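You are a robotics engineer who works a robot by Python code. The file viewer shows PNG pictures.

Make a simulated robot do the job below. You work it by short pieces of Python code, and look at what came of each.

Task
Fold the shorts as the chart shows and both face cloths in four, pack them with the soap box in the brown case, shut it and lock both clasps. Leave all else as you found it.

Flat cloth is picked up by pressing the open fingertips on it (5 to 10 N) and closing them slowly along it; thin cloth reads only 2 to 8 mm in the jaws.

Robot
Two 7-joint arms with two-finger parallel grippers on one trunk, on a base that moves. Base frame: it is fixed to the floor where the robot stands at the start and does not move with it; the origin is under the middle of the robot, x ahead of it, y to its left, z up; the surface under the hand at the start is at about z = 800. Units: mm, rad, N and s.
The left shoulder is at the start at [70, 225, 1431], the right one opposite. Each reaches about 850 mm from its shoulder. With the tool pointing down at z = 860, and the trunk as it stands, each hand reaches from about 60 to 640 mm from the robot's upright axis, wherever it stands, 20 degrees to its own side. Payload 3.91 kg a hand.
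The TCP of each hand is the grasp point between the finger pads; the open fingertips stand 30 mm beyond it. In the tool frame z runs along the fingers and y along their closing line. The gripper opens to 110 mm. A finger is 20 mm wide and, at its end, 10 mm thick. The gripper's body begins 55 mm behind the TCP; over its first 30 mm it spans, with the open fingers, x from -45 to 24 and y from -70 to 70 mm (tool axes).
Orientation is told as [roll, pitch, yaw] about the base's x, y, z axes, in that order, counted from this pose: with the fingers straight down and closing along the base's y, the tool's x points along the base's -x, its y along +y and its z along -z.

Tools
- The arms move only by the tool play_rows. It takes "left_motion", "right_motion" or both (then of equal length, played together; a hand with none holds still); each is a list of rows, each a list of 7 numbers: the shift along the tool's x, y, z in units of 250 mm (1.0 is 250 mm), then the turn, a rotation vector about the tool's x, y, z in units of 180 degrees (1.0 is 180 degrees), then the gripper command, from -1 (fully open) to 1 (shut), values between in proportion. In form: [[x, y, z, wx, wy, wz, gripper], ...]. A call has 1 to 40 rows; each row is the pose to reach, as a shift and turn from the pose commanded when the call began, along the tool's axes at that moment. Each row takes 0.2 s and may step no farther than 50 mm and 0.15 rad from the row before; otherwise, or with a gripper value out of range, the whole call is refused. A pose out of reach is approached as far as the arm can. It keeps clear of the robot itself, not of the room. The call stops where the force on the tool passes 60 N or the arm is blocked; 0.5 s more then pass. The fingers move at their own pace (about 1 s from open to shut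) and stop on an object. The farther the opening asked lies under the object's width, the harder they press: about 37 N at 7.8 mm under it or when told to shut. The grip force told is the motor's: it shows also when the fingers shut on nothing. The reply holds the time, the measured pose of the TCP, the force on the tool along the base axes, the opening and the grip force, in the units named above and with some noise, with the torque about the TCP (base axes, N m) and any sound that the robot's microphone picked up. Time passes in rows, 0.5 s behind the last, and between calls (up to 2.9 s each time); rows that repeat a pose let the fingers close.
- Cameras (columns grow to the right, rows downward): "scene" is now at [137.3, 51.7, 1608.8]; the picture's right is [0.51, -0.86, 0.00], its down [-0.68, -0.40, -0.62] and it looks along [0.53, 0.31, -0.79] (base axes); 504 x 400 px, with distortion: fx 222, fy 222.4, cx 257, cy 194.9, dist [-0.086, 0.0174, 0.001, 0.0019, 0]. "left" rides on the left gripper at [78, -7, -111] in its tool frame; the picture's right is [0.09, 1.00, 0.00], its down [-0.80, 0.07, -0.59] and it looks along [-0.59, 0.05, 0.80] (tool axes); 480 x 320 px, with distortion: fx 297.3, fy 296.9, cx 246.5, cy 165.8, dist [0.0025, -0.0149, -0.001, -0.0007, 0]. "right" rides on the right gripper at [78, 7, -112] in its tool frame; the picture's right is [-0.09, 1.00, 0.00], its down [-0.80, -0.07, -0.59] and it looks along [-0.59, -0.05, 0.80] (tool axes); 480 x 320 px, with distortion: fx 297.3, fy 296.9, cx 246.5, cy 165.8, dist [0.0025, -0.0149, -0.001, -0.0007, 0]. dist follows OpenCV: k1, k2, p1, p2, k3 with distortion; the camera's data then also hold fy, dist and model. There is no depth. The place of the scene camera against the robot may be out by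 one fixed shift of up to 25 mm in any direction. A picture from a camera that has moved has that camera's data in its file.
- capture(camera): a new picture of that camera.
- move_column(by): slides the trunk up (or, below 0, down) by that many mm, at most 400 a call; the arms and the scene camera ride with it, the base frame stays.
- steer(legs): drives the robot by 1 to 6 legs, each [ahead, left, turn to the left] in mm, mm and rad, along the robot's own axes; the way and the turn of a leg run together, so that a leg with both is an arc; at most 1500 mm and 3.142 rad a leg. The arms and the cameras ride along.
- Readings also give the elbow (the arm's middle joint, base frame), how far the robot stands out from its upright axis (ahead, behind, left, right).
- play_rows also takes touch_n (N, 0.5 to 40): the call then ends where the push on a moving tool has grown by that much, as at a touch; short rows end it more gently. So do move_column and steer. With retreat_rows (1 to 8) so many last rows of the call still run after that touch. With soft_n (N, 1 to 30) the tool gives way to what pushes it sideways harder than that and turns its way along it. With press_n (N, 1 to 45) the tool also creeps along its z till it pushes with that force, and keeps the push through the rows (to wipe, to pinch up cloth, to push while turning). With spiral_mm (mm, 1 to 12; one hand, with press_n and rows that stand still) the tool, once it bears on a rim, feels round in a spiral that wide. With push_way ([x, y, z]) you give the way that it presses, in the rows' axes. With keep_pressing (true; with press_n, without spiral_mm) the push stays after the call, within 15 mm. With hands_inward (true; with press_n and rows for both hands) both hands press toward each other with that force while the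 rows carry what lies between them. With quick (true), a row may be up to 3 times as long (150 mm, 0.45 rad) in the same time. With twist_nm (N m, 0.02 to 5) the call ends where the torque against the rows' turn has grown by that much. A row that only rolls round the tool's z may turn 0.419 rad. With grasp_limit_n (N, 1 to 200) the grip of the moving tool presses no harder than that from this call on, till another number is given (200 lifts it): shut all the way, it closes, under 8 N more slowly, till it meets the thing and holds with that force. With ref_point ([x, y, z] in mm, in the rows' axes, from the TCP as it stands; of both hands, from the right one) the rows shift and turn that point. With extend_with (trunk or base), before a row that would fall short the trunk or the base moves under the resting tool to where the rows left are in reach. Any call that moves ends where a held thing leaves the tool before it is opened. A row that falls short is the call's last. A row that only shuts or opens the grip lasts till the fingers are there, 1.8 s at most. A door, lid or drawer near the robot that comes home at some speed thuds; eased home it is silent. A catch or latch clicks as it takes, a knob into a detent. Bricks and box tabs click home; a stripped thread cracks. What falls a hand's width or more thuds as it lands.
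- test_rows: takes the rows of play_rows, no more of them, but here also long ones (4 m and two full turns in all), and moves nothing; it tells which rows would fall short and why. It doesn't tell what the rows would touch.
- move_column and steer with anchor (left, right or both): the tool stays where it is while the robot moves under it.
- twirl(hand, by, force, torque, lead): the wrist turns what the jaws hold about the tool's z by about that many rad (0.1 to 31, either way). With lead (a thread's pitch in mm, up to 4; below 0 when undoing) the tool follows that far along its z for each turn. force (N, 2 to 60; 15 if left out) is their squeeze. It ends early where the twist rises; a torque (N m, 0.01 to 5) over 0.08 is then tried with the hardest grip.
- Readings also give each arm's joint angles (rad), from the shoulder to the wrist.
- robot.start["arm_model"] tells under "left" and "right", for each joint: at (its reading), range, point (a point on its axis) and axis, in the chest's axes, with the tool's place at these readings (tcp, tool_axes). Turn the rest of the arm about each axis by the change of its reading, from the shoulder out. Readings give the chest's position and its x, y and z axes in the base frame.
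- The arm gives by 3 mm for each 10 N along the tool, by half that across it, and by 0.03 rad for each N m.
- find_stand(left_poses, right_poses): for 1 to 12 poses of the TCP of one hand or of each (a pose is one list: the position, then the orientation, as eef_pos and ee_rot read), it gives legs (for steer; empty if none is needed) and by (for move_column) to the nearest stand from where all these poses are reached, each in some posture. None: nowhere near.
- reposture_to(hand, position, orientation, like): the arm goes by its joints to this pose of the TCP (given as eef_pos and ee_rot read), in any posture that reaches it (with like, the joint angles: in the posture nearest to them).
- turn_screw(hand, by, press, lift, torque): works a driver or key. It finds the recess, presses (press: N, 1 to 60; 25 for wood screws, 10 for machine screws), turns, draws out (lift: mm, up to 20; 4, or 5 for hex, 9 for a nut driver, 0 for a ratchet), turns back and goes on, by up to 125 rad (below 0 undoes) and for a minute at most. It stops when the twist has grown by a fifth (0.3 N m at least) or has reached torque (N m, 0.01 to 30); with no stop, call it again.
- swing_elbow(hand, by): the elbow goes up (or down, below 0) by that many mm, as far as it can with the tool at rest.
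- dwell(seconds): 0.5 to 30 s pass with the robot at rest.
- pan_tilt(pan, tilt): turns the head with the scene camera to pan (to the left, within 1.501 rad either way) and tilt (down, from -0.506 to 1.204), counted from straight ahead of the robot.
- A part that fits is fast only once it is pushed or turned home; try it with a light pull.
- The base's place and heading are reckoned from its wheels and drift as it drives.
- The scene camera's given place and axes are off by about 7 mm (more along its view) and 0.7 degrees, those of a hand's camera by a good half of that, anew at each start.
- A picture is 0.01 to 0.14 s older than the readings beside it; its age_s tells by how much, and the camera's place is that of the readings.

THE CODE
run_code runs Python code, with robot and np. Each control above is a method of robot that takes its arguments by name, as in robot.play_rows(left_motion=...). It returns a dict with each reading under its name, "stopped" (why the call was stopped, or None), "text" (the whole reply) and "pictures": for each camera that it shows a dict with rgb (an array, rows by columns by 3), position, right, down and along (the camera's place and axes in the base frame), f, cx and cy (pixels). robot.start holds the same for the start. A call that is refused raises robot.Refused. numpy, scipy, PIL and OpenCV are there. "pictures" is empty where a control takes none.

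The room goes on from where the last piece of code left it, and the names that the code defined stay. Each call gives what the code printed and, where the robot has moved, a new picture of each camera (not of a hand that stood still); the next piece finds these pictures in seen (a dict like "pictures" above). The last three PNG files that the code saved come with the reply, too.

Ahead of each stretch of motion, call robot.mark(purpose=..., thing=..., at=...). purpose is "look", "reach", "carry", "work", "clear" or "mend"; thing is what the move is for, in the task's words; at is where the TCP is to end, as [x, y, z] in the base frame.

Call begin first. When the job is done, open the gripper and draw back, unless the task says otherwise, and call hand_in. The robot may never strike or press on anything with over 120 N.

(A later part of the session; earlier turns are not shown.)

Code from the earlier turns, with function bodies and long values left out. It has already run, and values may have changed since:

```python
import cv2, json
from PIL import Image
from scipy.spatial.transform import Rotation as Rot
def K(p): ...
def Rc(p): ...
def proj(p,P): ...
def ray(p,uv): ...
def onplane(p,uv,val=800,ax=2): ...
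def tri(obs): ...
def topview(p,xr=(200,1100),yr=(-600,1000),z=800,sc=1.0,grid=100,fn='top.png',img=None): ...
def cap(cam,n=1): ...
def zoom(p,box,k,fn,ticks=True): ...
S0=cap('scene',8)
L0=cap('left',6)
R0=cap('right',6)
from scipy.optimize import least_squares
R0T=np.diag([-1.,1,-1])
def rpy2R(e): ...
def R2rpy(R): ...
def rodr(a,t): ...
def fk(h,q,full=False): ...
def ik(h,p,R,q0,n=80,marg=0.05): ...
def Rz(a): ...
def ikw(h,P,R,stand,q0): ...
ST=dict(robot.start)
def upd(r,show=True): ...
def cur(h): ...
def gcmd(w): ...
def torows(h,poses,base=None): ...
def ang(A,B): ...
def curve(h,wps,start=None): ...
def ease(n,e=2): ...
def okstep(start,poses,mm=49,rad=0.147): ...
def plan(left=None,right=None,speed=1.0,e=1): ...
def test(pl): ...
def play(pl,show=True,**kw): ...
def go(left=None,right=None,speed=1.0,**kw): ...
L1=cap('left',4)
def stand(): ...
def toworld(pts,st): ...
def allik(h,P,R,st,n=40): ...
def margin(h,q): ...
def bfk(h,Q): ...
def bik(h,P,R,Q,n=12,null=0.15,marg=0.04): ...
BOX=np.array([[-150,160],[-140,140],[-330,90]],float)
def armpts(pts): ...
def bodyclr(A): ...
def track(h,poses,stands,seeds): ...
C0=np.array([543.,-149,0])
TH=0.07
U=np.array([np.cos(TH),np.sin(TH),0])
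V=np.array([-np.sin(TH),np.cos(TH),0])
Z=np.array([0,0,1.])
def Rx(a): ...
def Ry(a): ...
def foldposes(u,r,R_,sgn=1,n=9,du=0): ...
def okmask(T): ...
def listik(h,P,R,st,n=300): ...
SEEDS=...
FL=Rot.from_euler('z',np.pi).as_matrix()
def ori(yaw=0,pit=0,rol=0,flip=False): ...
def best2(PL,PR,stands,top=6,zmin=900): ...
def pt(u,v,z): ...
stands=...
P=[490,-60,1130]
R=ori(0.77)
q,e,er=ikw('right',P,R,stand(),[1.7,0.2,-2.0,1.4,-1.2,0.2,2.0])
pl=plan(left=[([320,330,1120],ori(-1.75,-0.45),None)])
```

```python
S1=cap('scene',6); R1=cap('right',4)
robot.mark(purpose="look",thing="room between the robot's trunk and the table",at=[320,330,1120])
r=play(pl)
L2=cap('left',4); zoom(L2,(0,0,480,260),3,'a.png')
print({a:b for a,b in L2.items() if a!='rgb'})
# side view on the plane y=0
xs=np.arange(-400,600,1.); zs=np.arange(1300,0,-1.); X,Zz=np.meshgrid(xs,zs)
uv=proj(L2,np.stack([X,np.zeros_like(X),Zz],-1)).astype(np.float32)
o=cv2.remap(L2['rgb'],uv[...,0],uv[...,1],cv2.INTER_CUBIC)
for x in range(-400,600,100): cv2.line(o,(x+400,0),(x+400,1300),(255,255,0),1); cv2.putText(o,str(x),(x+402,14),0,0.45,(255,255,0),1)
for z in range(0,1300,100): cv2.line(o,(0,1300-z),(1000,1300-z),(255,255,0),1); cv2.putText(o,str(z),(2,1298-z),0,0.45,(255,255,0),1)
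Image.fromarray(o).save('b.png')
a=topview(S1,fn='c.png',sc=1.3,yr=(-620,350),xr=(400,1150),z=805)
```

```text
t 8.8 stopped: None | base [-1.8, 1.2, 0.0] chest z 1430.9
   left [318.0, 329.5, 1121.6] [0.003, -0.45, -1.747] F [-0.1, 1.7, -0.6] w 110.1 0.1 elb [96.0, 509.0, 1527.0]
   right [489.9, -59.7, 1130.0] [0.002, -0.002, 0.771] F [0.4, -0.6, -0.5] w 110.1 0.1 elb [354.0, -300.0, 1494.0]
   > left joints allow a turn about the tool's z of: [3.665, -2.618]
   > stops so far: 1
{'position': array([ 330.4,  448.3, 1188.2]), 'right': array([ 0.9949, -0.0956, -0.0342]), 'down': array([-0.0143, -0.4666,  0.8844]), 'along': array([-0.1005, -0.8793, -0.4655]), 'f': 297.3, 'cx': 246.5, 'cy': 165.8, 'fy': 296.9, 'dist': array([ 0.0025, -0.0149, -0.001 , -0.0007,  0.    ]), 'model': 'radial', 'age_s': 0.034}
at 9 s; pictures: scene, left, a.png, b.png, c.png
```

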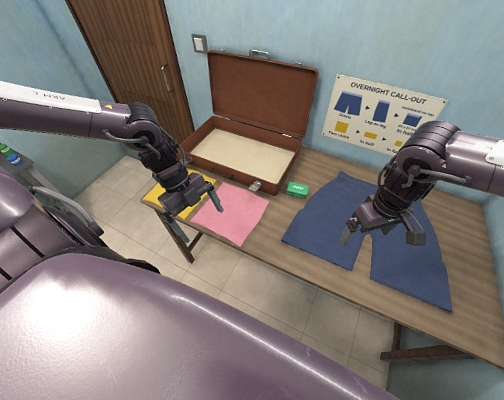

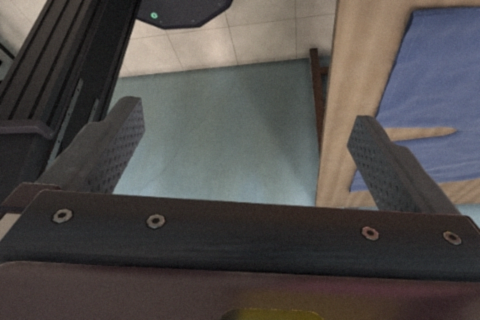

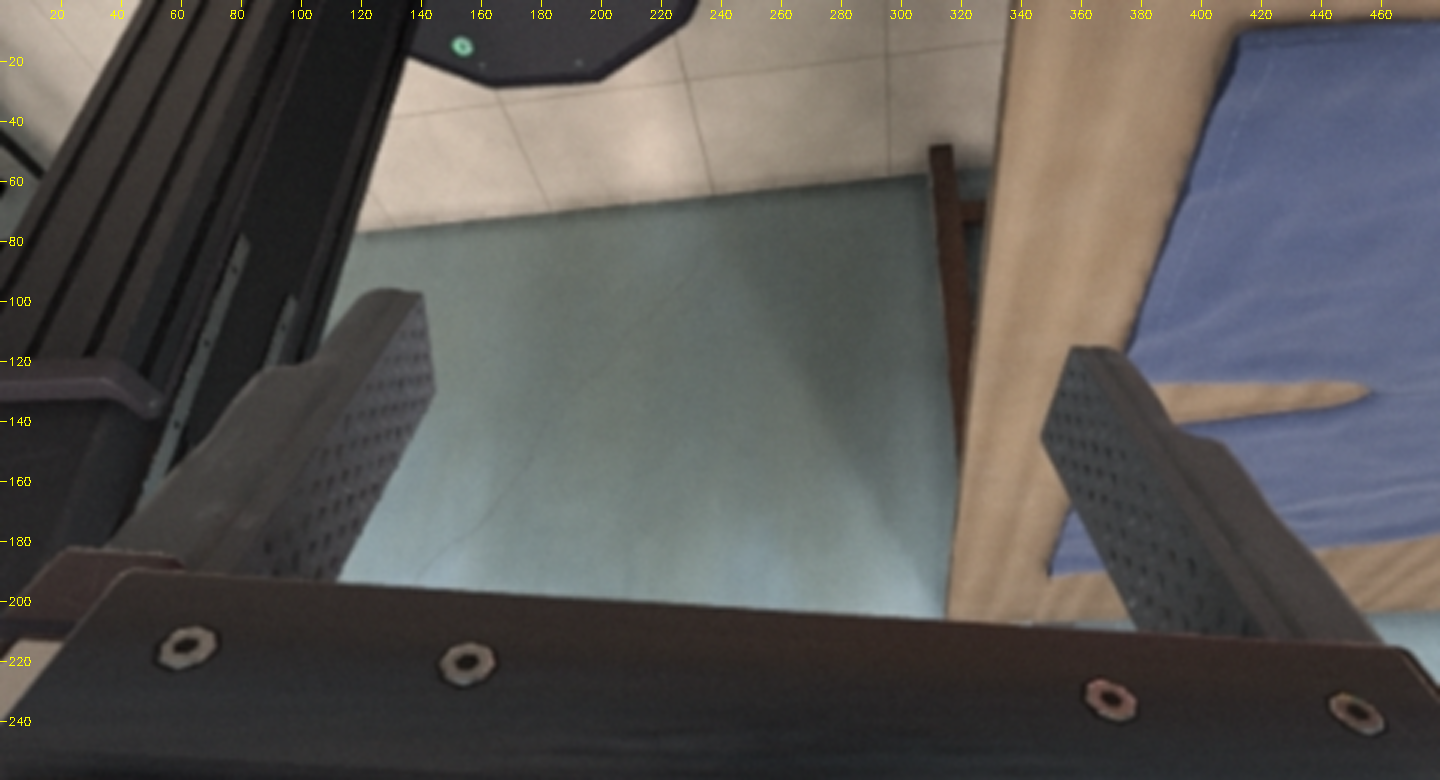

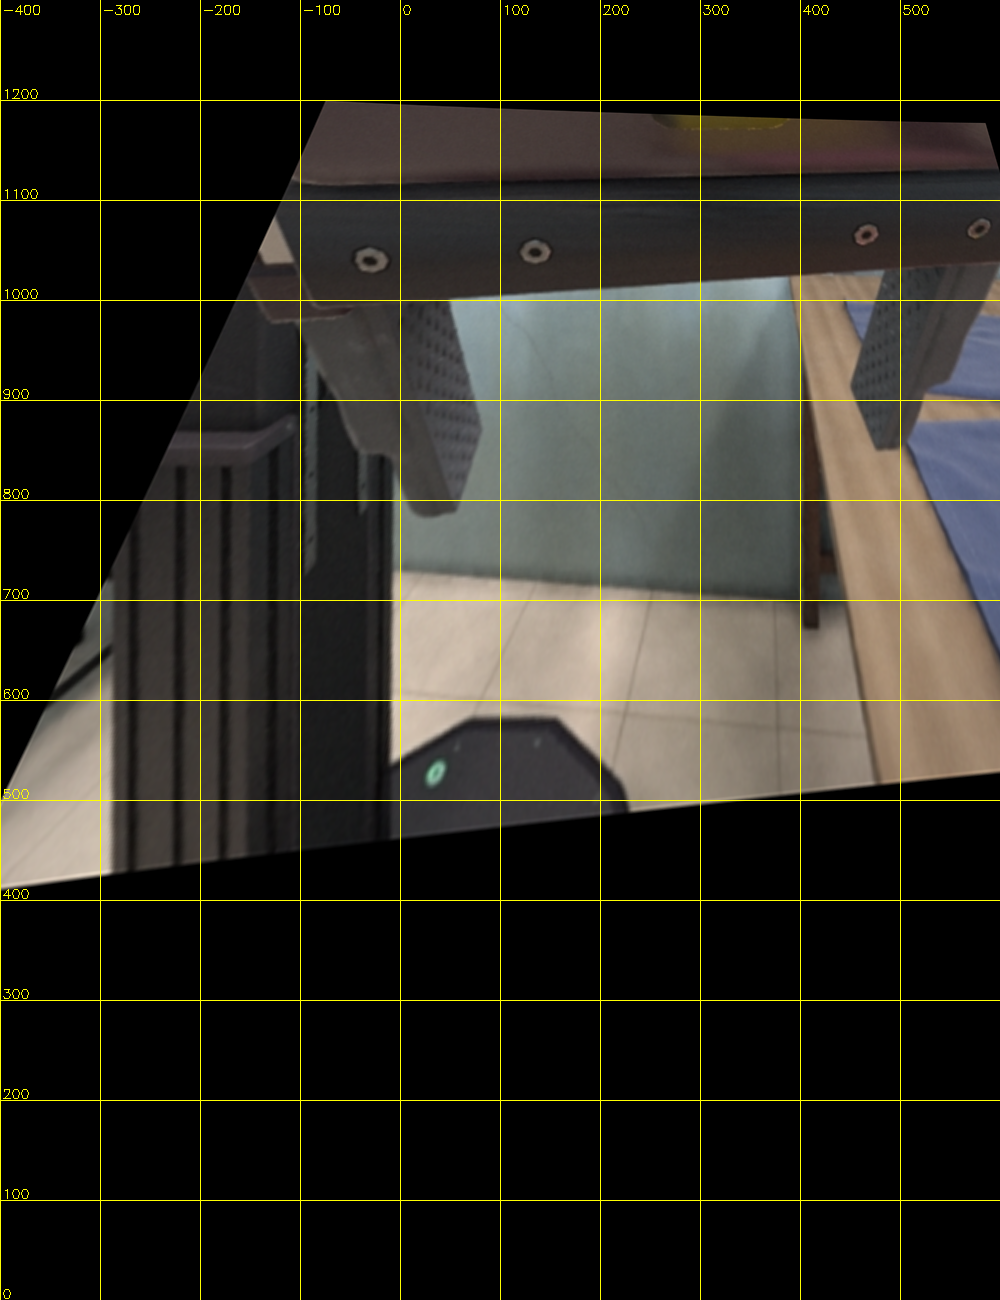

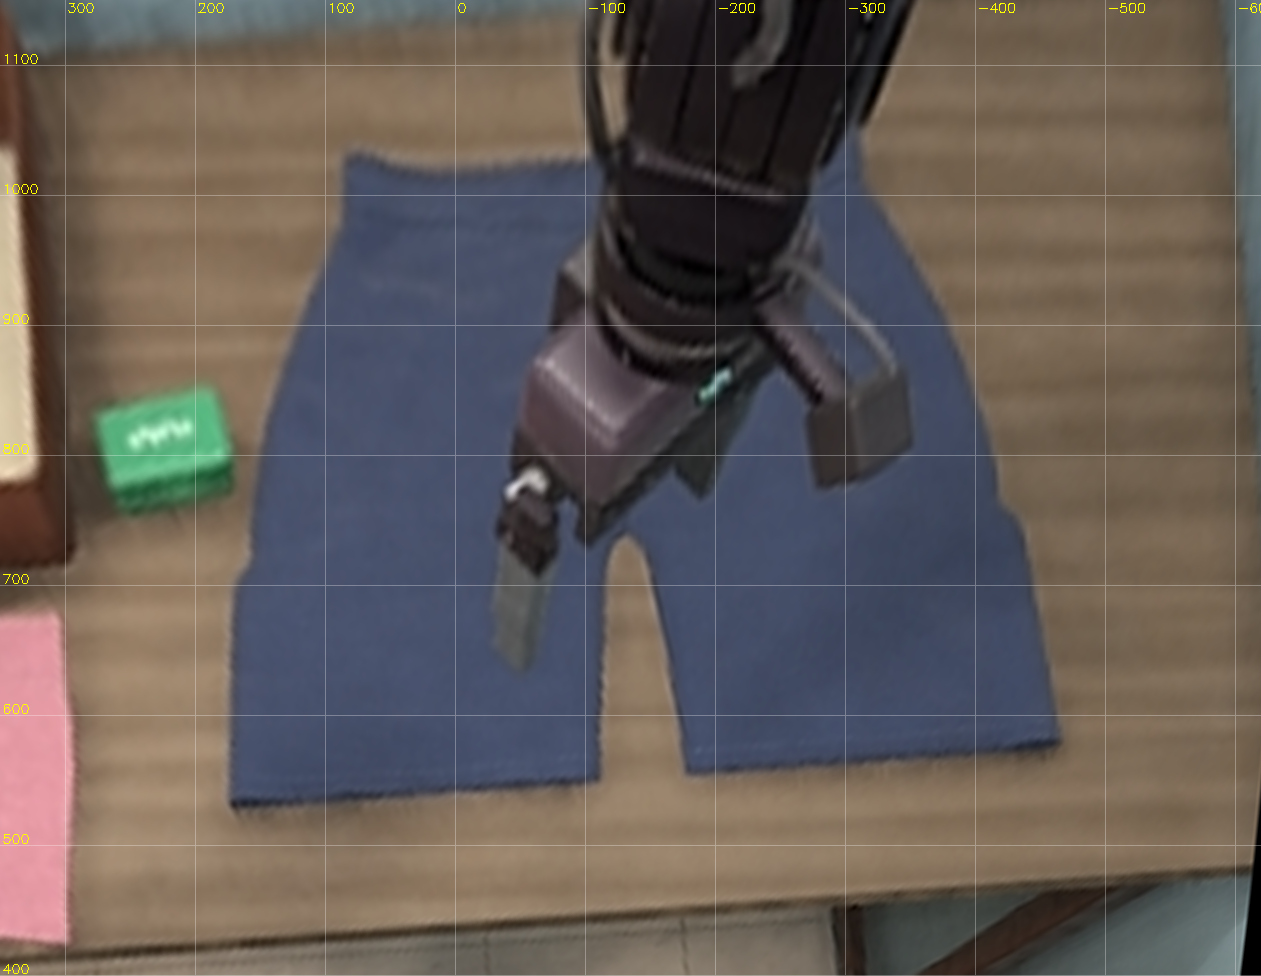

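```python
BOX[2,0]=-270
zoom(R1,(0,0,480,240),3,'a.png')
print('R1',onplane(R1,[(194,23.5),(341,129),(121,112)],806).tolist())
print('R0',onplane(R0,[(153,100.5),(387.5,66.5),(174,210),(102,108.5)],806).tolist())
print('S ',onplane(S0,[(280.7,239.8),(452,310.5),(340,170.3),(420.5,197.8)],806).tolist())
stands=np.array([(x,y,hd,z) for x in(270,310,350) for y in range(-300,351,50) for hd in(-0.9,-0.7,-0.5,-0.3) for z in(1200,1260,1320)])
for pit in(0,-0.2):
    print('pit',pit,'grasp')
    best2([(pt(460,-165,832),ori(TH,pit)),(pt(460,-145,880),ori(TH,pit)),(pt(460,-120,930),ori(TH,pit-0.1))],[(pt(50,-275,832),ori(TH,0)),(pt(50,-200,950),ori(TH,-0.15)),(pt(50,-120,1020),ori(TH,-0.3))],stands,5)
    print('   lay')
    best2([(pt(460,120,930),ori(TH,pit-0.1)),(pt(460,145,880),ori(TH,pit)),(pt(460,165,840),ori(TH,pit))],[(pt(50,120,1020),ori(TH,-0.3)),(pt(50,200,950),ori(TH,-0.15)),(pt(50,275,840),ori(TH,0))],stands,5)
```

```text
R1 [[538.7, -111.3, 806.0], [519.9, 167.8, 806.0], [722.4, -130.1, 806.0]]
R0 [[540.5, -111.9, 806.0], [522.6, 170.4, 806.0], [730.2, -130.0, 806.0], [545.6, -179.2, 806.0]]
S  [[531.3, 173.0, 806.0], [583.1, -464.6, 806.0], [1029.4, 84.6, 806.0], [1055.9, -307.9, 806.0]]
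pit 0 grasp
   [350.0, 0.0, -0.9, 1320.0] sc 71 d 292 c 116 m 0.35 [ 0.9  0.2  0.   0.4 -0.5 -1.2  1.3] [ 1.4  0.2 -2.1  1.2 -1.  -0.   1.7]
   [350.0, -50.0, -0.9, 1320.0] sc 67 d 250 c 112 m 0.27 [ 0.6  0.3  0.2  0.7 -0.6 -1.4  1.3] [ 1.4  0.1 -2.1  1.3 -1.  -0.1  1.8]
   [310.0, 0.0, -0.9, 1260.0] sc 65 d 268 c 110 m 0.22 [ 1.   0.3  0.1  0.4 -0.4 -1.4  1.1] [ 1.4  0.1 -1.9  1.1 -1.2 -0.   1.6]
   [350.0, 50.0, -0.9, 1260.0] sc 62 d 307 c 107 m 0.24 [ 1.   0.2  0.   0.4 -0.3 -1.4  1.1] [ 1.5  0.2 -2.1  1.2 -1.1  0.1  1.6]
   [310.0, -100.0, -0.7, 1260.0] sc 61 d 226 c 106 m 0.21 [ 0.9  0.2  0.1  0.5 -0.6 -1.4  1.1] [ 1.5  0.3 -2.1  1.6 -1.1 -0.1  2.1]
   lay
   [350.0, 300.0, -0.7, 1260.0] sc 59 d 241 c 104 m 0.22 [ 1.2  0.1 -0.3  0.3 -1.2 -1.3  2. ] [ 1.9  0.8 -1.8  2.3 -1.2 -0.1  2.3]
   [350.0, 300.0, -0.7, 1320.0] sc 54 d 236 c 99 m 0.26 [ 1.1  0.1 -0.3  0.4 -0.8 -1.3  1.7] [ 1.8  0.8 -2.   2.2 -1.  -0.2  2.2]
   [350.0, 350.0, -0.9, 1260.0] sc 53 d 255 c 98 m 0.18 [ 1.5  0.2 -2.1  0.4 -1.3  0.4  2.8] [ 1.8  0.6 -1.8  2.  -1.2 -0.   2. ]
   [350.0, 350.0, -0.9, 1320.0] sc 52 d 264 c 97 m 0.25 [ 1.1  0.2 -0.3  0.4 -1.  -1.2  1.9] [ 1.5  0.6 -1.7  2.  -1.2 -0.2  1.9]
   [310.0, 300.0, -0.7, 1260.0] sc 52 d 207 c 97 m 0.26 [ 1.1  0.1 -0.1  0.4 -0.6 -1.5  1.3] [ 1.8  0.7 -1.8  2.2 -1.2 -0.1  2.3]
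pit -0.2 grasp
   [350.0, 0.0, -0.9, 1320.0] sc 71 d 316 c 116 m 0.35 [ 0.7  0.3 -0.2  0.7 -0.5 -1.2  1.4] [ 1.4  0.2 -2.1  1.2 -1.  -0.   1.7]
   [350.0, 50.0, -0.9, 1260.0] sc 71 d 323 c 116 m 0.33 [ 0.8  0.2 -0.2  0.7 -0.5 -1.3  1.4] [ 1.5  0.2 -2.1  1.2 -1.1  0.1  1.6]
   [350.0, 0.0, -0.9, 1260.0] sc 71 d 299 c 116 m 0.27 [ 0.6  0.3 -0.   0.9 -0.6 -1.4  1.4] [ 1.5  0.2 -2.1  1.4 -1.1  0.1  1.8]
   [310.0, 50.0, -0.9, 1200.0] sc 70 d 308 c 115 m 0.23 [ 1.1  0.3 -0.3  0.4 -0.7 -1.3  1.6] [ 1.6  0.1 -2.   1.1 -1.2  0.2  1.6]
   [270.0, -50.0, -0.7, 1200.0] sc 70 d 268 c 115 m 0.32 [ 1.1  0.2 -0.2  0.4 -0.5 -1.3  1.2] [ 1.7  0.2 -2.1  1.5 -1.1  0.2  2. ]
   lay
   [350.0, 300.0, -0.7, 1320.0] sc 60 d 257 c 105 m 0.27 [ 1.1  0.1 -0.9  0.5 -1.1 -0.9  2.3] [ 1.6  0.8 -1.7  2.2 -1.2 -0.3  2.2]
   [350.0, 350.0, -0.9, 1260.0] sc 53 d 255 c 98 m 0.29 [ 0.8  0.2 -0.1  1.  -0.5 -1.6  1.5] [ 1.8  0.6 -1.8  2.  -1.2 -0.   2. ]
   [350.0, 350.0, -0.9, 1320.0] sc 52 d 277 c 97 m 0.25 [ 1.3  0.3 -1.6  0.5 -1.2 -0.3  2.7] [ 1.5  0.6 -1.7  2.  -1.2 -0.2  1.9]
   [310.0, 300.0, -0.7, 1260.0] sc 52 d 228 c 97 m 0.28 [ 1.2  0.1 -0.7  0.4 -1.1 -1.1  2. ] [ 1.8  0.7 -1.8  2.2 -1.2 -0.1  2.3]
   [310.0, 300.0, -0.7, 1320.0] sc 52 d 215 c 97 m 0.24 [ 1.1  0.1 -0.5  0.4 -0.7 -1.2  1.7] [ 1.5  0.7 -1.7  2.1 -1.2 -0.3  2.1]
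at 9 s; pictures: a.png
```

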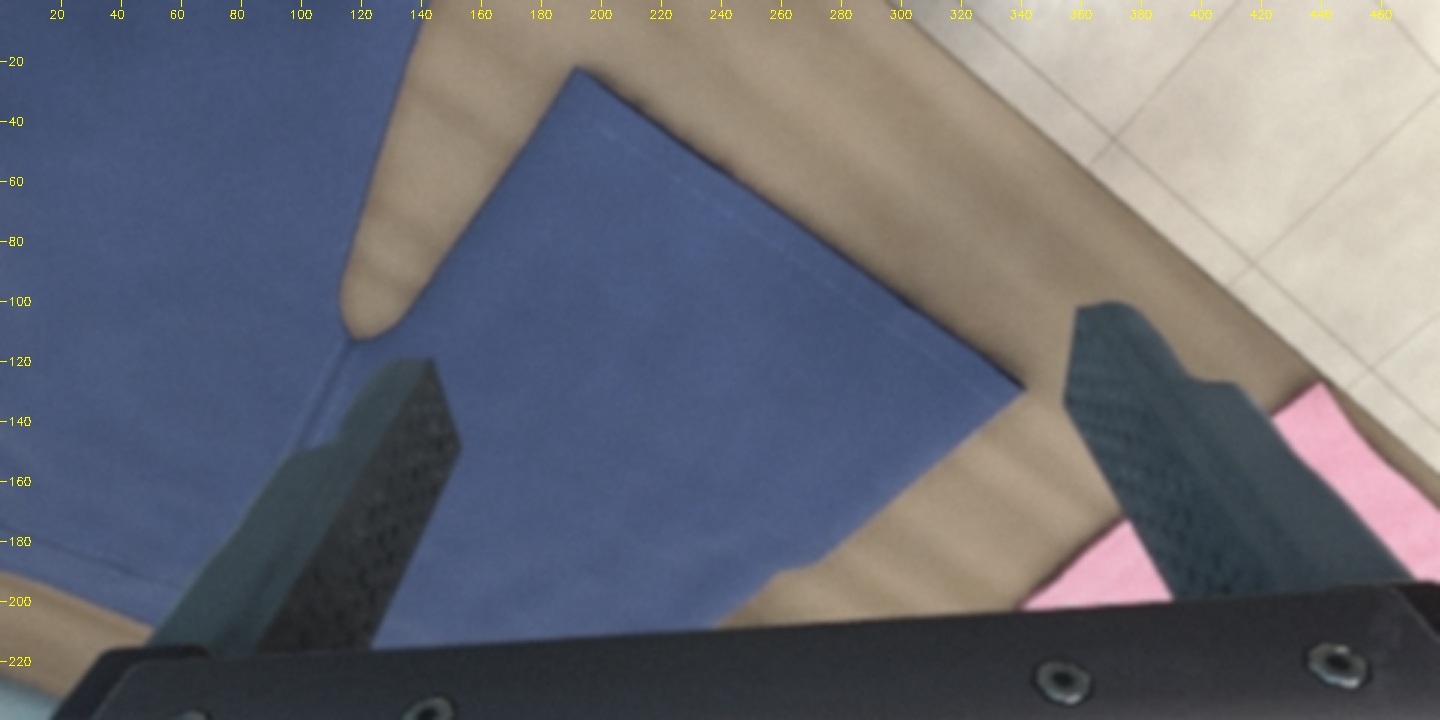

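```python
def leg(x,y,hd):
    x0,y0,h0=ST['robot x, y, heading']; d=Rz(h0)[:2,:2].T@np.array([x-x0,y-y0]); t=hd-h0
    if abs(t)>1e-3:
        Vm=np.array([[np.sin(t)/t,-(1-np.cos(t))/t],[(1-np.cos(t))/t,np.sin(t)/t]]); d=np.linalg.solve(Vm,d)
    return [float(d[0]),float(d[1]),float(t)]
robot.mark(purpose="reach",thing="shorts",at=[648,-413,990])
lg=leg(350,-20,-0.8); print(lg)
r=upd(robot.steer(legs=[lg]))
if not r['stopped']:
    r=upd(robot.move_column(by=-140))
S2=cap('scene',6); R2=cap('right',4); L2b=cap('left',4)
a=topview(S2,fn='a.png',sc=1.3,yr=(-620,350),xr=(400,1150),z=805)
a=topview(R2,fn='b.png',sc=2,yr=(-620,-200),xr=(500,850),z=805,grid=50)
```

```text
[341.31409894790363, 120.66291387806835, -0.8]
t 11.8 stopped: None | base [348.0, -24.7, -0.777] chest z 1430.9
   left [804.4, -11.9, 1122.3] [0.005, -0.45, -2.531] F [2.2, 0.8, -1.1] w 110.1 0.0 elb [775.0, 270.0, 1527.0]
   right [651.8, -409.3, 1131.0] [0.002, -0.004, -0.01] F [0.9, -0.5, 0.9] w 110.1 0.1 elb [387.0, -485.0, 1494.0]
   > stops so far: 1
t 14.0 stopped: None | base [348.2, -24.8, -0.777] chest z 1290.0
   left [805.9, -13.3, 982.4] [0.004, -0.45, -2.531] F [0.5, 0.8, 0.8] w 110.1 0.1 elb [775.0, 270.0, 1387.0]
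   right [652.8, -410.3, 990.6] [0.002, -0.002, -0.01] F [-0.3, 0.2, 0.9] w 110.1 0.1 elb [388.0, -485.1, 1354.0]
   > stops so far: 1
at 14 s; pictures: scene, right, left, a.png, b.png
```

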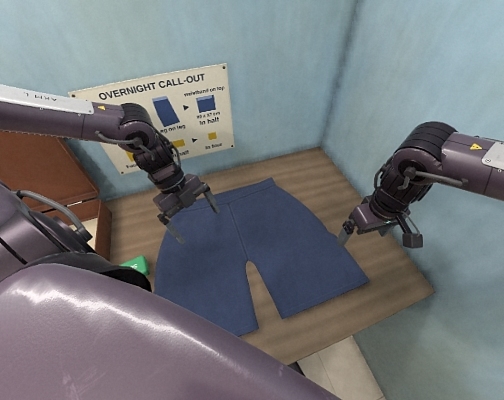

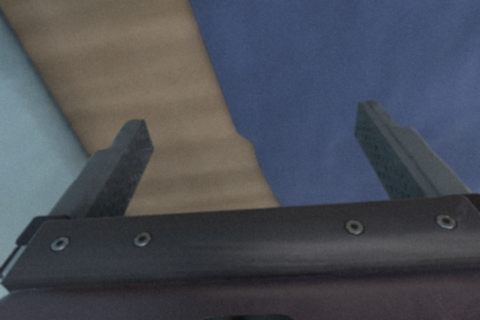

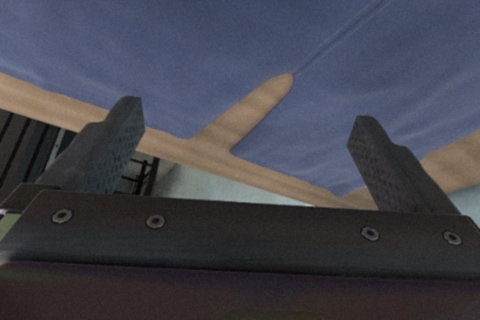

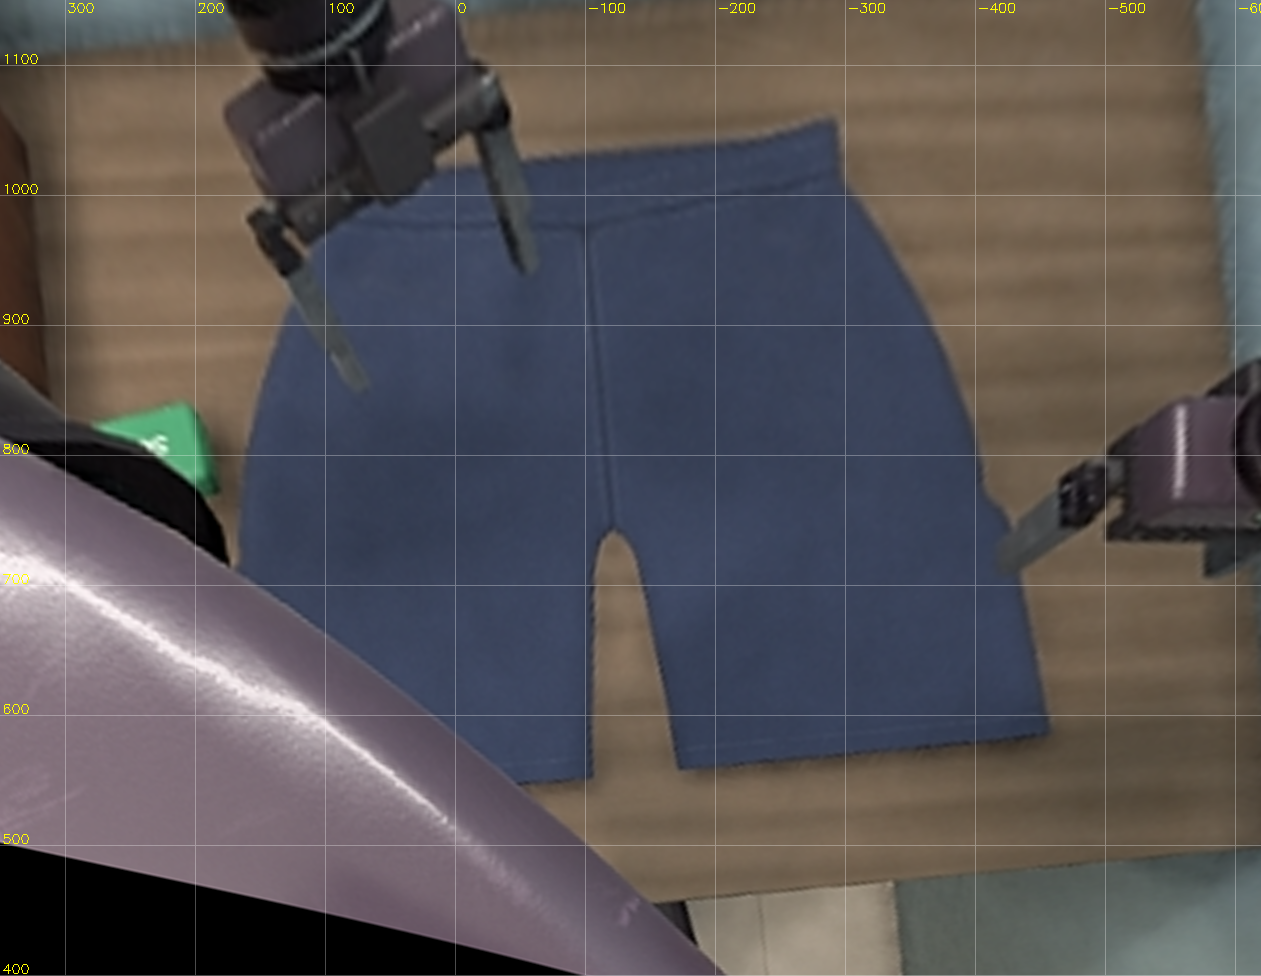

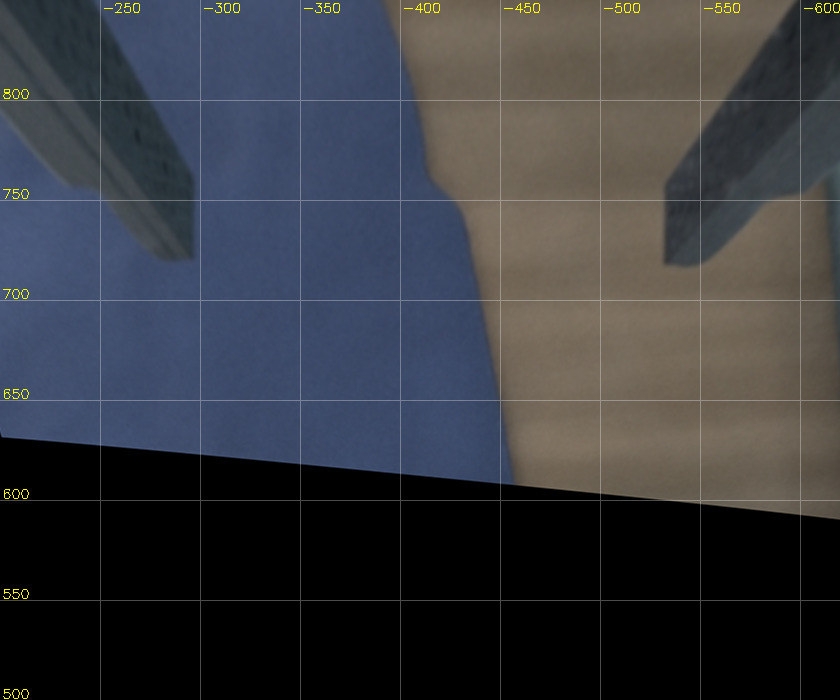

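```python
zoom(S2,(70,60,240,180),8,'a.png',False)
zoom(S2,(150,165,380,345),5,'b.png')
zoom(L2b,(0,0,480,240),3,'c.png')
```

```text
at 14 s; pictures: a.png, b.png, c.png
```

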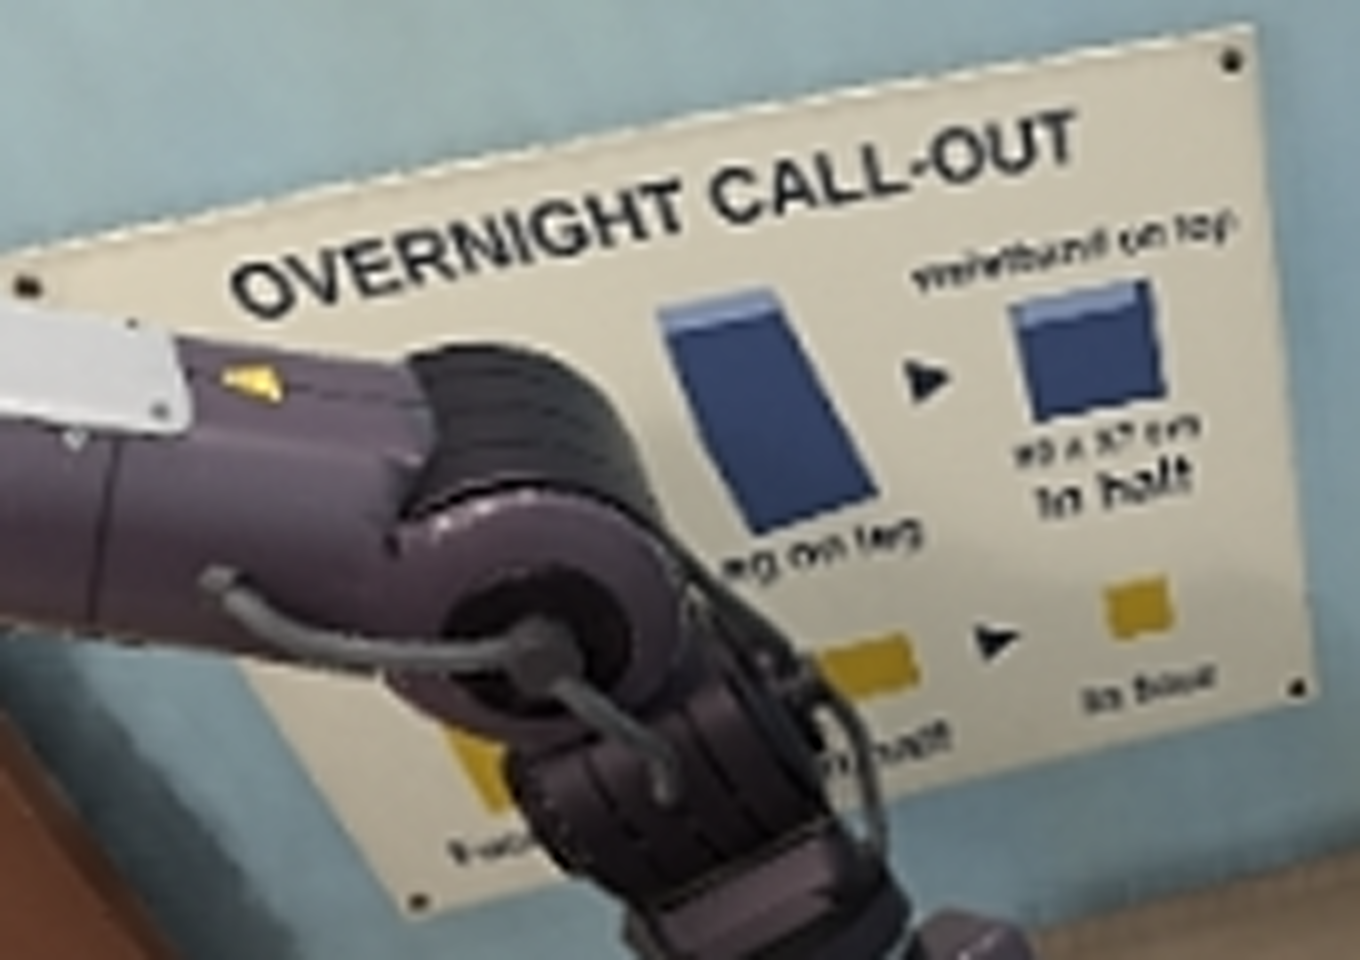

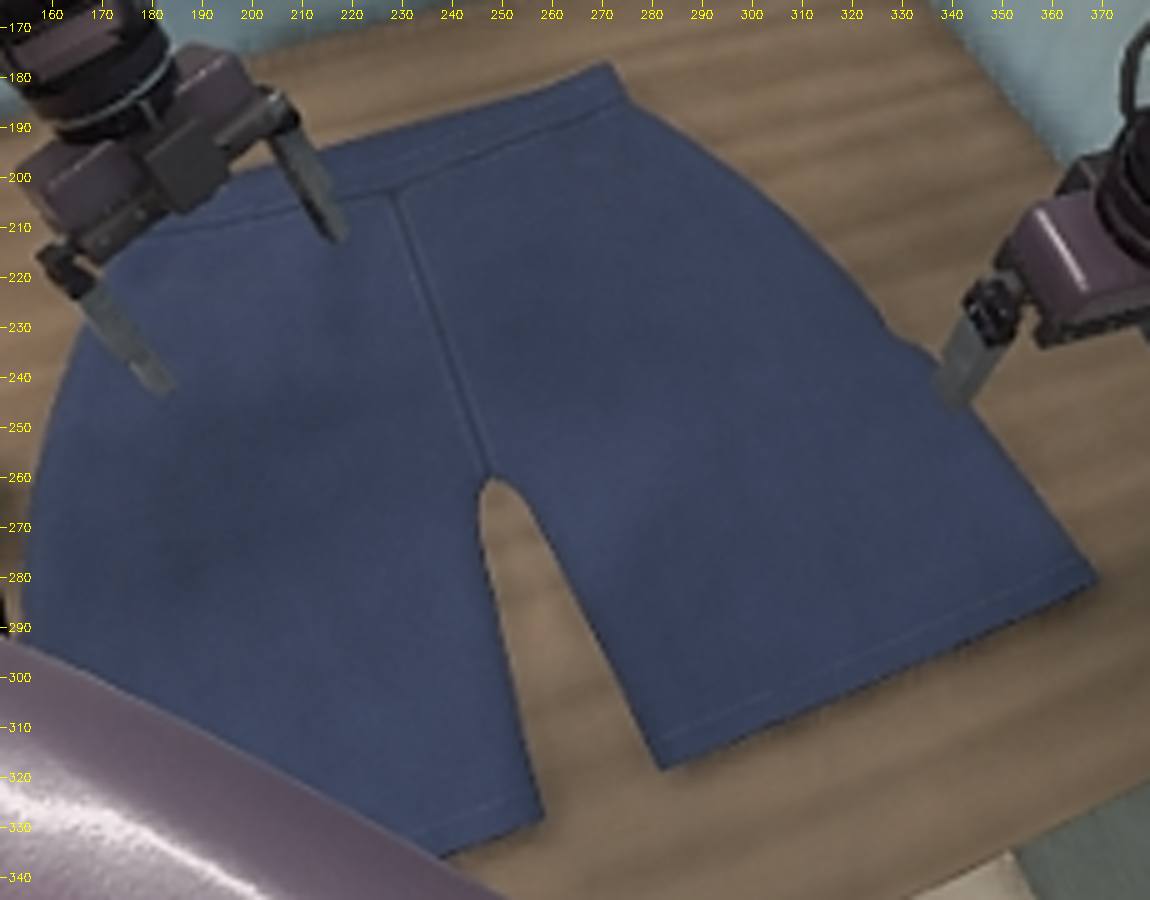

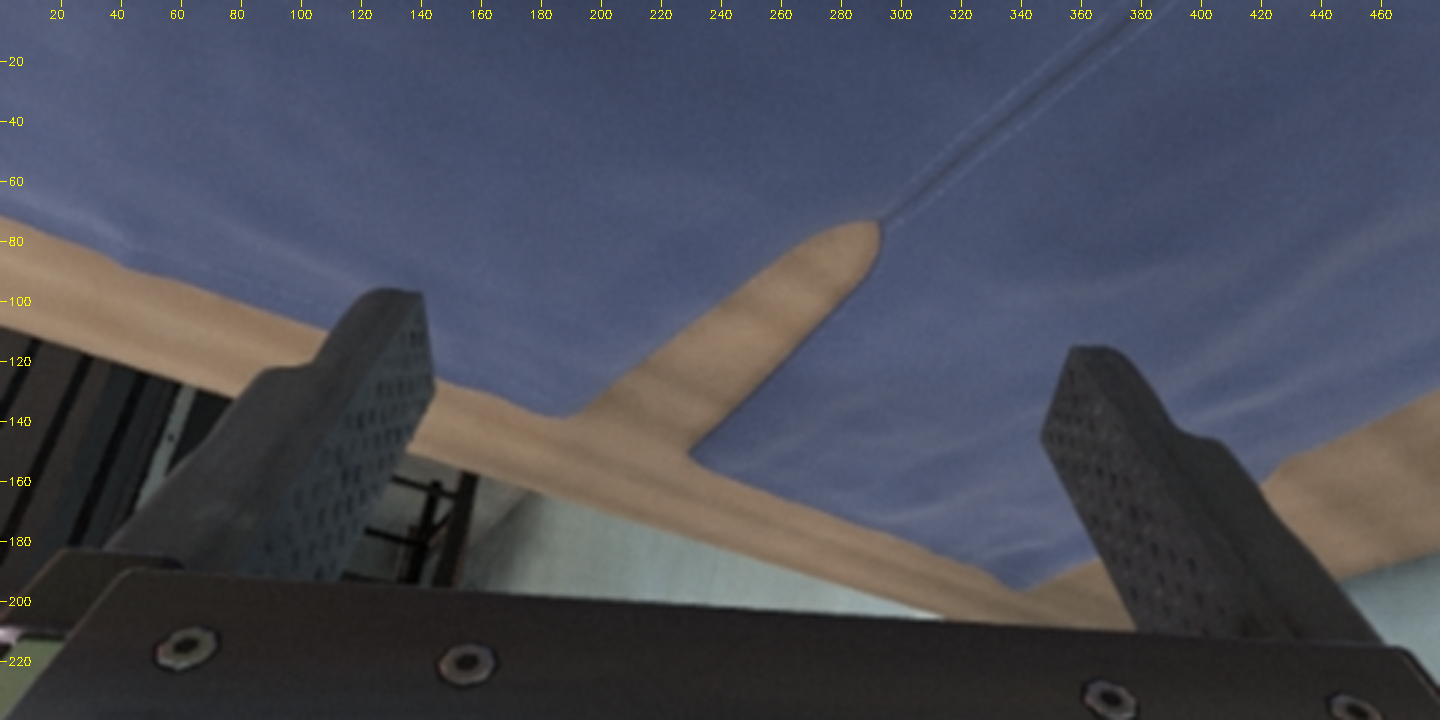

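```python
CAL={c:np.zeros(6) for c in('scene','left','right')}
def cal(p,c,d=None):
    d=CAL[c] if d is None else d
    R=Rc(p); q=dict(p); q['position']=np.asarray(p['position'])+R.T@d[:3]
    Rn=Rot.from_rotvec(d[3:]).as_matrix()@R; q['right'],q['down'],q['along']=Rn; return q
def tip(pos,e,t): return np.array(pos)+rpy2R(e)@np.array(t,float)
st0=robot.start
fixed=[]
for t,uv in (((10,55,30),(357,115.5)),((-10,55,30),(347,145)),((10,-55,30),(140.5,97.5)),((-10,-55,30),(144.5,129))):
    X=tip(st0['left_eef_pos'],st0['left_ee_rot'],t); fixed.append(('left',L0,X,uv,1.0)); print('L',proj(L0,X).round(1),uv)
for t,uv in (((10,55,30),(358.5,102.5)),((-10,55,30),(354,133)),((10,-55,30),(143.5,119.5)),((-10,-55,30),(153,148.5))):
    X=tip(st0['right_eef_pos'],st0['right_ee_rot'],t); fixed.append(('right',R0,X,uv,1.0)); print('R',proj(R0,X).round(1),uv)
for p,X,uv in ((S0,tip(st0['left_eef_pos'],st0['left_ee_rot'],(0,-60,30)),(204,248.5)),(S0,tip(st0['right_eef_pos'],st0['right_ee_rot'],(0,60,30)),(307.8,236.5)),
               (S2,tip(ST['left_eef_pos'],ST['left_ee_rot'],(0,-60,30)),(183,242)),(S2,tip(ST['left_eef_pos'],ST['left_ee_rot'],(0,60,30)),(217.3,212)),(S2,tip(ST['right_eef_pos'],ST['right_ee_rot'],(0,60,30)),(340.5,244.5))):
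    fixed.append(('scene',p,X,uv,0.7)); print('S',proj(p,X).round(1),uv)
# shared points: (z prior, [(cam,pic,uv,stand)])
shared=[(806,[('right',R0,(387.5,66.5),0),('right',R1,(341,129),0),('scene',S0,(280.7,239.8),0)]),
 (806,[('right',R0,(153,100.5),0),('right',R1,(192.5,22.5),0),('scene',S2,(258.3,328),1)]),
 (806,[('right',R0,(102,108.5),0),('scene',S2,(282.3,318.7),1),('left',L2b,(229,151),1)]),
 (806,[('right',R1,(116.5,112),0),('scene',S2,(247.7,260),1),('left',L2b,(293,74),1)]),
 (806,[('scene',S0,(452,310.5),0),('scene',S2,(369.3,280.3),1),('left',L2b,(341,196.5),1),('left',L2,(349,191.5),0)]),
 (806,[('scene',S0,(420.5,197.8),0),('scene',S2,(271.3,177),1)]),
 (803,[('left',L0,(198,122),0),('left',L1,(235,128.5),0),('scene',S0,(240,246.3),0),('right',R1,(440,127),0)]),
 (803,[('right',R0,(460,162),0),('scene',S0,(268.5,200.5),0)])]
X0=np.array([onplane(o[0][1],o[0][2],z)[0] for z,o in shared])
def resid(v):
    d={'scene':v[0:6],'left':v[6:12],'right':v[12:18]}; od=v[18:21]; dz=v[21]; X=v[22:].reshape(-1,3); r=[]
    for c,p,P,uv,s in fixed: r+=list((proj(cal(p,c,d[c]),P)-uv)/s)
    for i,(z,o) in enumerate(shared):
        r.append((X[i,2]-z-dz)/2)
        for c,p,uv,k in o:
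            P=X[i] if k==0 else Rz(od[2])@(X[i]-[350,-20,0])+[350+od[0],-20+od[1],0]
            r+=list((proj(cal(p,c,d[c]),P)-uv)/(0.6 if c=='scene' else 1.2))
    r+=list(v[0:3]/10)+list(v[3:6]/0.01)+list(v[6:9]/3)+list(v[9:12]/0.006)+list(v[12:15]/3)+list(v[15:18]/0.006)+list(od/[8,8,0.015])+[dz/8]
    return np.array(r)
o=least_squares(resid,np.r_[np.zeros(22),X0.ravel()],x_scale=np.r_[([5]*3+[.01]*3)*3,5,5,.01,5,[5]*X0.size])
v=o.x; print(v[:6].round(3),v[6:12].round(3),v[12:18].round(3),'odo',v[18:21].round(3),'dz',v[21].round(1),'rms',np.sqrt(np.mean(o.fun**2)))
print(v[22:].reshape(-1,3).round(1)); print(o.fun.round(1))
```

```text
L [349.7 120.1] (357, 115.5)
L [339.5 151.2] (347, 145)
L [140.4 103.3] (140.5, 97.5)
L [144.9 136.7] (144.5, 129)
R [353. 101.] (358.5, 102.5)
R [348.4 134.8] (354, 133)
R [142.  117.8] (143.5, 119.5)
R [152.4 149.3] (153, 148.5)
S [204.5 251.7] (204, 248.5)
S [308.6 239.2] (307.8, 236.5)
S [186.5 244.4] (183, 242)
S [220.5 214.1] (217.3, 212)
S [343.6 246.8] (340.5, 244.5)
[ 1.104e+01  3.819e+00  1.905e+00  6.000e-03  6.000e-03 -8.000e-03] [-2.860e+00  2.013e+00  5.117e+00  3.000e-03 -6.000e-03  4.000e-03] [-9.570e-01 -1.169e+00  2.561e+00  5.000e-03  4.000e-03  2.000e-03] odo [2.301 3.019 0.017] dz 2.2 rms 0.8384500871016984
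[[ 522.9  165.1  808.1]
 [ 541.3 -114.   807.8]
 [ 546.4 -181.9  807. ]
 [ 729.9 -136.   807.5]
 [ 566.3 -459.6  810.6]
 [1032.9 -308.2  808.1]
 [ 417.5  289.6  805.5]
 [ 671.2  297.1  804.9]]
[ 0.1 -1.1 -1.2  1.7  0.3 -1.9  0.7  1.7 -0.1 -1.7 -0.7  2.2  0.  -1.7
  1.   1.2 -2.7  1.4 -1.4 -0.2  1.4  0.4  1.1 -0.4  1.3 -1.3 -0.  -0.3
  0.1  0.3  0.2 -0.1  0.  -0.2 -0.3  0.3  0.3 -0.1 -0.2  0.  -0.6 -0.7
  0.1 -0.2 -0.7 -1.1  0.  -0.3  0.1  0.5  1.  -0.8 -0.8 -0.1  1.2 -0.9
  0.8  0.6  0.4  1.  -1.1  1.3  0.2 -0.   0.  -0.4  0.2  0.3  0.2 -0.1
  0.3  0.3  0.5 -0.8  1.1 -0.4 -0.1 -0.1  0.3 -0.3  0.7 -0.2  1.1  0.4
  0.2  0.6  0.6 -0.8 -1.   0.7  1.7  0.5 -0.9  0.7 -0.3 -0.4  0.9  0.8
  0.7  0.3  0.3  0.4  1.1  0.3]
at 14 s; pictures: none, as the robot has not moved
```

```python
CAL={'scene':v[0:6].copy(),'left':v[6:12]*0.8,'right':v[12:18]*0.8}
def shot(c,n=4): return cal(cap(c,n),c)
S2c=cal(S2,'scene')
pts=onplane(S2c,[(369.3,280.3),(271.3,177),(276,185),(247.7,260),(228,203),(258.3,328),(282.3,318.7),(355,261.5)],808); print(pts)
def odo(P): return Rz(v[20])@(np.array(P)-[350,-20,0])+[350+v[18],-20+v[19],0]
WLp=odo(onplane(cal(S0,'scene'),(340,170.3),808)[0]); HLp=odo([522.9,165.1,808]); print('WL',WLp.round(),'HL',HLp.round())
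print('edge',onplane(cal(R2,'right'),[(190,0),(215,70),(237,133)],808))
HRp,WRp=pts[0],pts[1]
Cw=(WLp+WRp)/2; Ch=(HLp+HRp)/2; print(Cw,Ch,np.arctan2(*(Cw-Ch)[1::-1]))
```

```text
[[ 577.5 -453.6  808. ]
 [1041.  -293.3  808. ]
 [ 996.5 -298.7  808. ]
 [ 732.9 -124.3  808. ]
 [ 960.5 -104.   808. ]
 [ 545.1 -107.9  808. ]
 [ 550.3 -175.3  808. ]
 [ 641.  -440.8  808. ]]
WL [1010.   90.  808.] HL [522. 171. 808.]
edge [[ 608.9 -457.1  808. ]
 [ 671.3 -445.5  808. ]
 [ 744.7 -432.4  808. ]]
[1025.37637656 -101.56807005  808.        ] [ 549.74306117 -141.26472073  808.        ] 0.0832676378918825
at 14 s; pictures: none, as the robot has not moved
```

```python
TH=0.084; U=np.array([np.cos(TH),np.sin(TH),0]); V=np.array([-np.sin(TH),np.cos(TH),0])
gR=np.array([608.,-426,0]); gL=np.array([1008.,-267,0])
RR=ori(0.12); RL=ori(TH,-0.08,0,True)
pl=plan(left=[(gL+Z*900,RL,46)],right=[(gR+Z*900,RR,46)]); test(pl)
pl2=plan(left=[(gL+Z*900,RL,46),(gL+Z*835,RL,46)],right=[(gR+Z*900,RR,46),(gR+Z*835,RR,46)]); test(pl2)
print(ST['left_joint angles'])
listik('left',gL+Z*835,RL,stand())
```

```text
test(8 rows): left hand would fall short: row 6, 7, 8 (row 6: joint 1, 2 at its end (1 is at the shoulder); short by 37.0 mm and 0.087 rad; another posture of the arm reaches the last pose; with extend_with the robot looks for a place from which the rows are in reach)
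test(15 rows): left hand would fall short: row 7, 8, 9, 10, 11, 12, 13, 14, 15 (row 7: joint 1, 2 at its end (1 is at the shoulder); short by 11.0 mm and 0.017 rad; another posture of the arm reaches the last pose; with extend_with the robot looks for a place from which the rows are in reach)
[-0.08, 1.93, -0.4, 2.149, -0.801, 0.469, 0.407]
[ 0.67  0.08  0.02  0.82  0.05 -1.44 -2.4 ] elbow [ 717.  -41. 1070.] marg 0.48 clr 95
[ 0.74 -0.    0.07  0.73  0.57 -1.38 -2.89] elbow [ 711.  -68. 1082.] marg 0.11 clr 84
[ 0.72  0.17 -0.02  0.75 -0.52 -1.39 -1.86] elbow [ 741.  -28. 1083.] marg 0.57 clr 108
[ 0.74 -0.01  0.07  0.72  0.6  -1.37 -2.92] elbow [ 711.  -70. 1084.] marg 0.08 clr 83
[ 0.73  0.18 -0.03  0.73 -0.56 -1.38 -1.82] elbow [ 744.  -28. 1085.] marg 0.58 clr 109
[ 0.75 -0.01  0.08  0.71  0.61 -1.37 -2.94] elbow [ 711.  -71. 1085.] marg 0.06 clr 83
[ 0.74  0.18 -0.04  0.72 -0.59 -1.38 -1.79] elbow [ 746.  -28. 1086.] marg 0.58 clr 110
[ 0.81  0.23 -0.14  0.62 -0.81 -1.28 -1.55] elbow [ 764.  -28. 1105.] marg 0.58 clr 117
[ 0.88 -0.08  0.27  0.53  0.93 -1.18  2.98] elbow [ 717. -101. 1116.] marg 0.02 clr 78
[ 0.86  0.26 -0.23  0.55 -0.9  -1.21 -1.44] elbow [ 773.  -30. 1116.] marg 0.52 clr 120
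[ 0.9  -0.08  0.3   0.51  0.95 -1.16  2.96] elbow [ 718. -103. 1119.] marg 0.05 clr 78
[ 0.88  0.26 -0.26  0.54 -0.92 -1.18 -1.41] elbow [ 775.  -31. 1120.] marg 0.50 clr 121
[ 0.91 -0.09  0.33  0.49  0.97 -1.13  2.92] elbow [ 719. -106. 1124.] marg 0.08 clr 78
[ 0.9   0.27 -0.3   0.51 -0.95 -1.15 -1.37] elbow [ 778.  -32. 1126.] marg 0.47 clr 122
[ 0.94 -0.1   0.39  0.45  1.   -1.07  2.87] elbow [ 722. -110. 1131.] marg 0.13 clr 79
[ 0.95  0.28 -0.4   0.45 -1.01 -1.06 -1.29] elbow [ 784.  -36. 1137.] marg 0.42 clr 123
[ 1.01 -0.1   0.54  0.37  1.07 -0.93  2.77] elbow [ 729. -116. 1148.] marg 0.23 clr 82
[ 1.    0.28 -0.51  0.39 -1.05 -0.97 -1.21] elbow [ 789.  -42. 1149.] marg 0.36 clr 124
[ 1.03 -0.1   0.59  0.35  1.08 -0.89  2.74] elbow [ 732. -117. 1152.] marg 0.26 clr 83
[ 1.01  0.28 -0.55  0.38 -1.07 -0.94 -1.19] elbow [ 790.  -44. 1152.] marg 0.34 clr 124
[ 1.04 -0.1   0.61  0.34  1.09 -0.87  2.73] elbow [ 734. -117. 1155.] marg 0.27 clr 83
[ 1.03  0.28 -0.58  0.36 -1.07 -0.91 -1.18] elbow [ 791.  -45. 1155.] marg 0.33 clr 124
[ 1.06 -0.09  0.66  0.32  1.1  -0.83  2.71] elbow [ 736. -117. 1159.] marg 0.28 clr 85
[ 1.06  0.28 -0.67  0.32 -1.09 -0.84 -1.13] elbow [ 792.  -51. 1162.] marg 0.29 clr 123
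[ 1.12 -0.07  0.83  0.23  1.13 -0.67  2.63] elbow [ 748. -116. 1174.] marg 0.20 clr 90
[ 1.13  0.25 -0.86  0.24 -1.13 -0.68 -1.05] elbow [ 792.  -64. 1177.] marg 0.20 clr 120
[ 1.14 -0.06  0.88  0.2   1.13 -0.62  2.61] elbow [ 752. -114. 1178.] marg 0.17 clr 93
[ 1.13  0.25 -0.88  0.23 -1.13 -0.66 -1.05] elbow [ 791.  -65. 1178.] marg 0.19 clr 120
[ 1.16 -0.05  0.93  0.18  1.14 -0.57  2.6 ] elbow [ 756. -112. 1182.] marg 0.14 clr 95
[ 1.16  0.23 -0.95  0.19 -1.14 -0.59 -1.02] elbow [ 789.  -72. 1183.] marg 0.15 clr 117
[ 1.23  0.07 -2.    0.05 -1.13  0.34 -0.55] elbow [ 758. -112. 1185.] marg 0.02 clr 96
[1.24 0.11 1.95 0.05 1.13 0.35 2.13] elbow [ 788.  -76. 1187.] marg 0.02 clr 116
[ 1.18 -0.02  1.01  0.12  1.14 -0.49  2.58] elbow [ 764. -107. 1188.] marg 0.08 clr 100
[1.24 0.09 1.92 0.08 1.14 0.32 2.13] elbow [ 786.  -80. 1189.] marg 0.04 clr 114
[ 1.19 -0.01  1.02  0.11  1.14 -0.48  2.58] elbow [ 766. -106. 1189.] marg 0.07 clr 100
[ 1.19  0.2  -1.05  0.12 -1.14 -0.49 -1.  ] elbow [ 785.  -83. 1190.] marg 0.09 clr 113
[ 1.19 -0.01  1.02  0.1   1.14 -0.47  2.58] elbow [ 767. -105. 1190.] marg 0.06 clr 101
[ 1.31  0.21 -2.07  0.37 -1.07  0.32 -0.38] elbow [ 790.  -84. 1205.] marg 0.34 clr 116
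[ 1.32 -0.05  2.08  0.43  1.02  0.37  1.88] elbow [ 762. -119. 1209.] marg 0.35 clr 97
[ 1.34  0.23 -2.17  0.44 -1.02  0.38 -0.29] elbow [ 795.  -81. 1212.] marg 0.40 clr 118
[ 1.38 -0.07  2.27  0.56  0.9   0.48  1.7 ] elbow [ 760. -127. 1223.] marg 0.29 clr 95
[ 1.4   0.24 -2.36  0.56 -0.89  0.48 -0.11] elbow [ 801.  -79. 1228.] marg 0.20 clr 121
[ 1.42 -0.07  2.37  0.61  0.82  0.52  1.6 ] elbow [ 760. -129. 1231.] marg 0.20 clr 95
[ 1.42  0.24 -2.43  0.6  -0.83  0.51 -0.04] elbow [ 802.  -79. 1233.] marg 0.13 clr 122
[ 1.43 -0.07  2.42  0.64  0.77  0.55  1.55] elbow [ 760. -130. 1236.] marg 0.15 clr 95
[ 1.44  0.23 -2.48  0.62 -0.8   0.53 -0.  ] elbow [ 802.  -79. 1237.] marg 0.09 clr 122
[ 1.45 -0.07  2.47  0.67  0.72  0.57  1.49] elbow [ 761. -130. 1240.] marg 0.09 clr 95
[ 1.45  0.23 -2.52  0.65 -0.76  0.55  0.05] elbow [ 803.  -80. 1241.] marg 0.04 clr 122
[ 1.46 -0.07  2.49  0.67  0.71  0.58  1.48] elbow [ 762. -130. 1241.] marg 0.08 clr 95
[ 1.46  0.23 -2.54  0.65 -0.74  0.56  0.06] elbow [ 803.  -81. 1242.] marg 0.03 clr 122
[ 1.46 -0.06  2.51  0.69  0.68  0.59  1.45] elbow [ 762. -130. 1244.] marg 0.05 clr 96
at 14 s; pictures: scene
```

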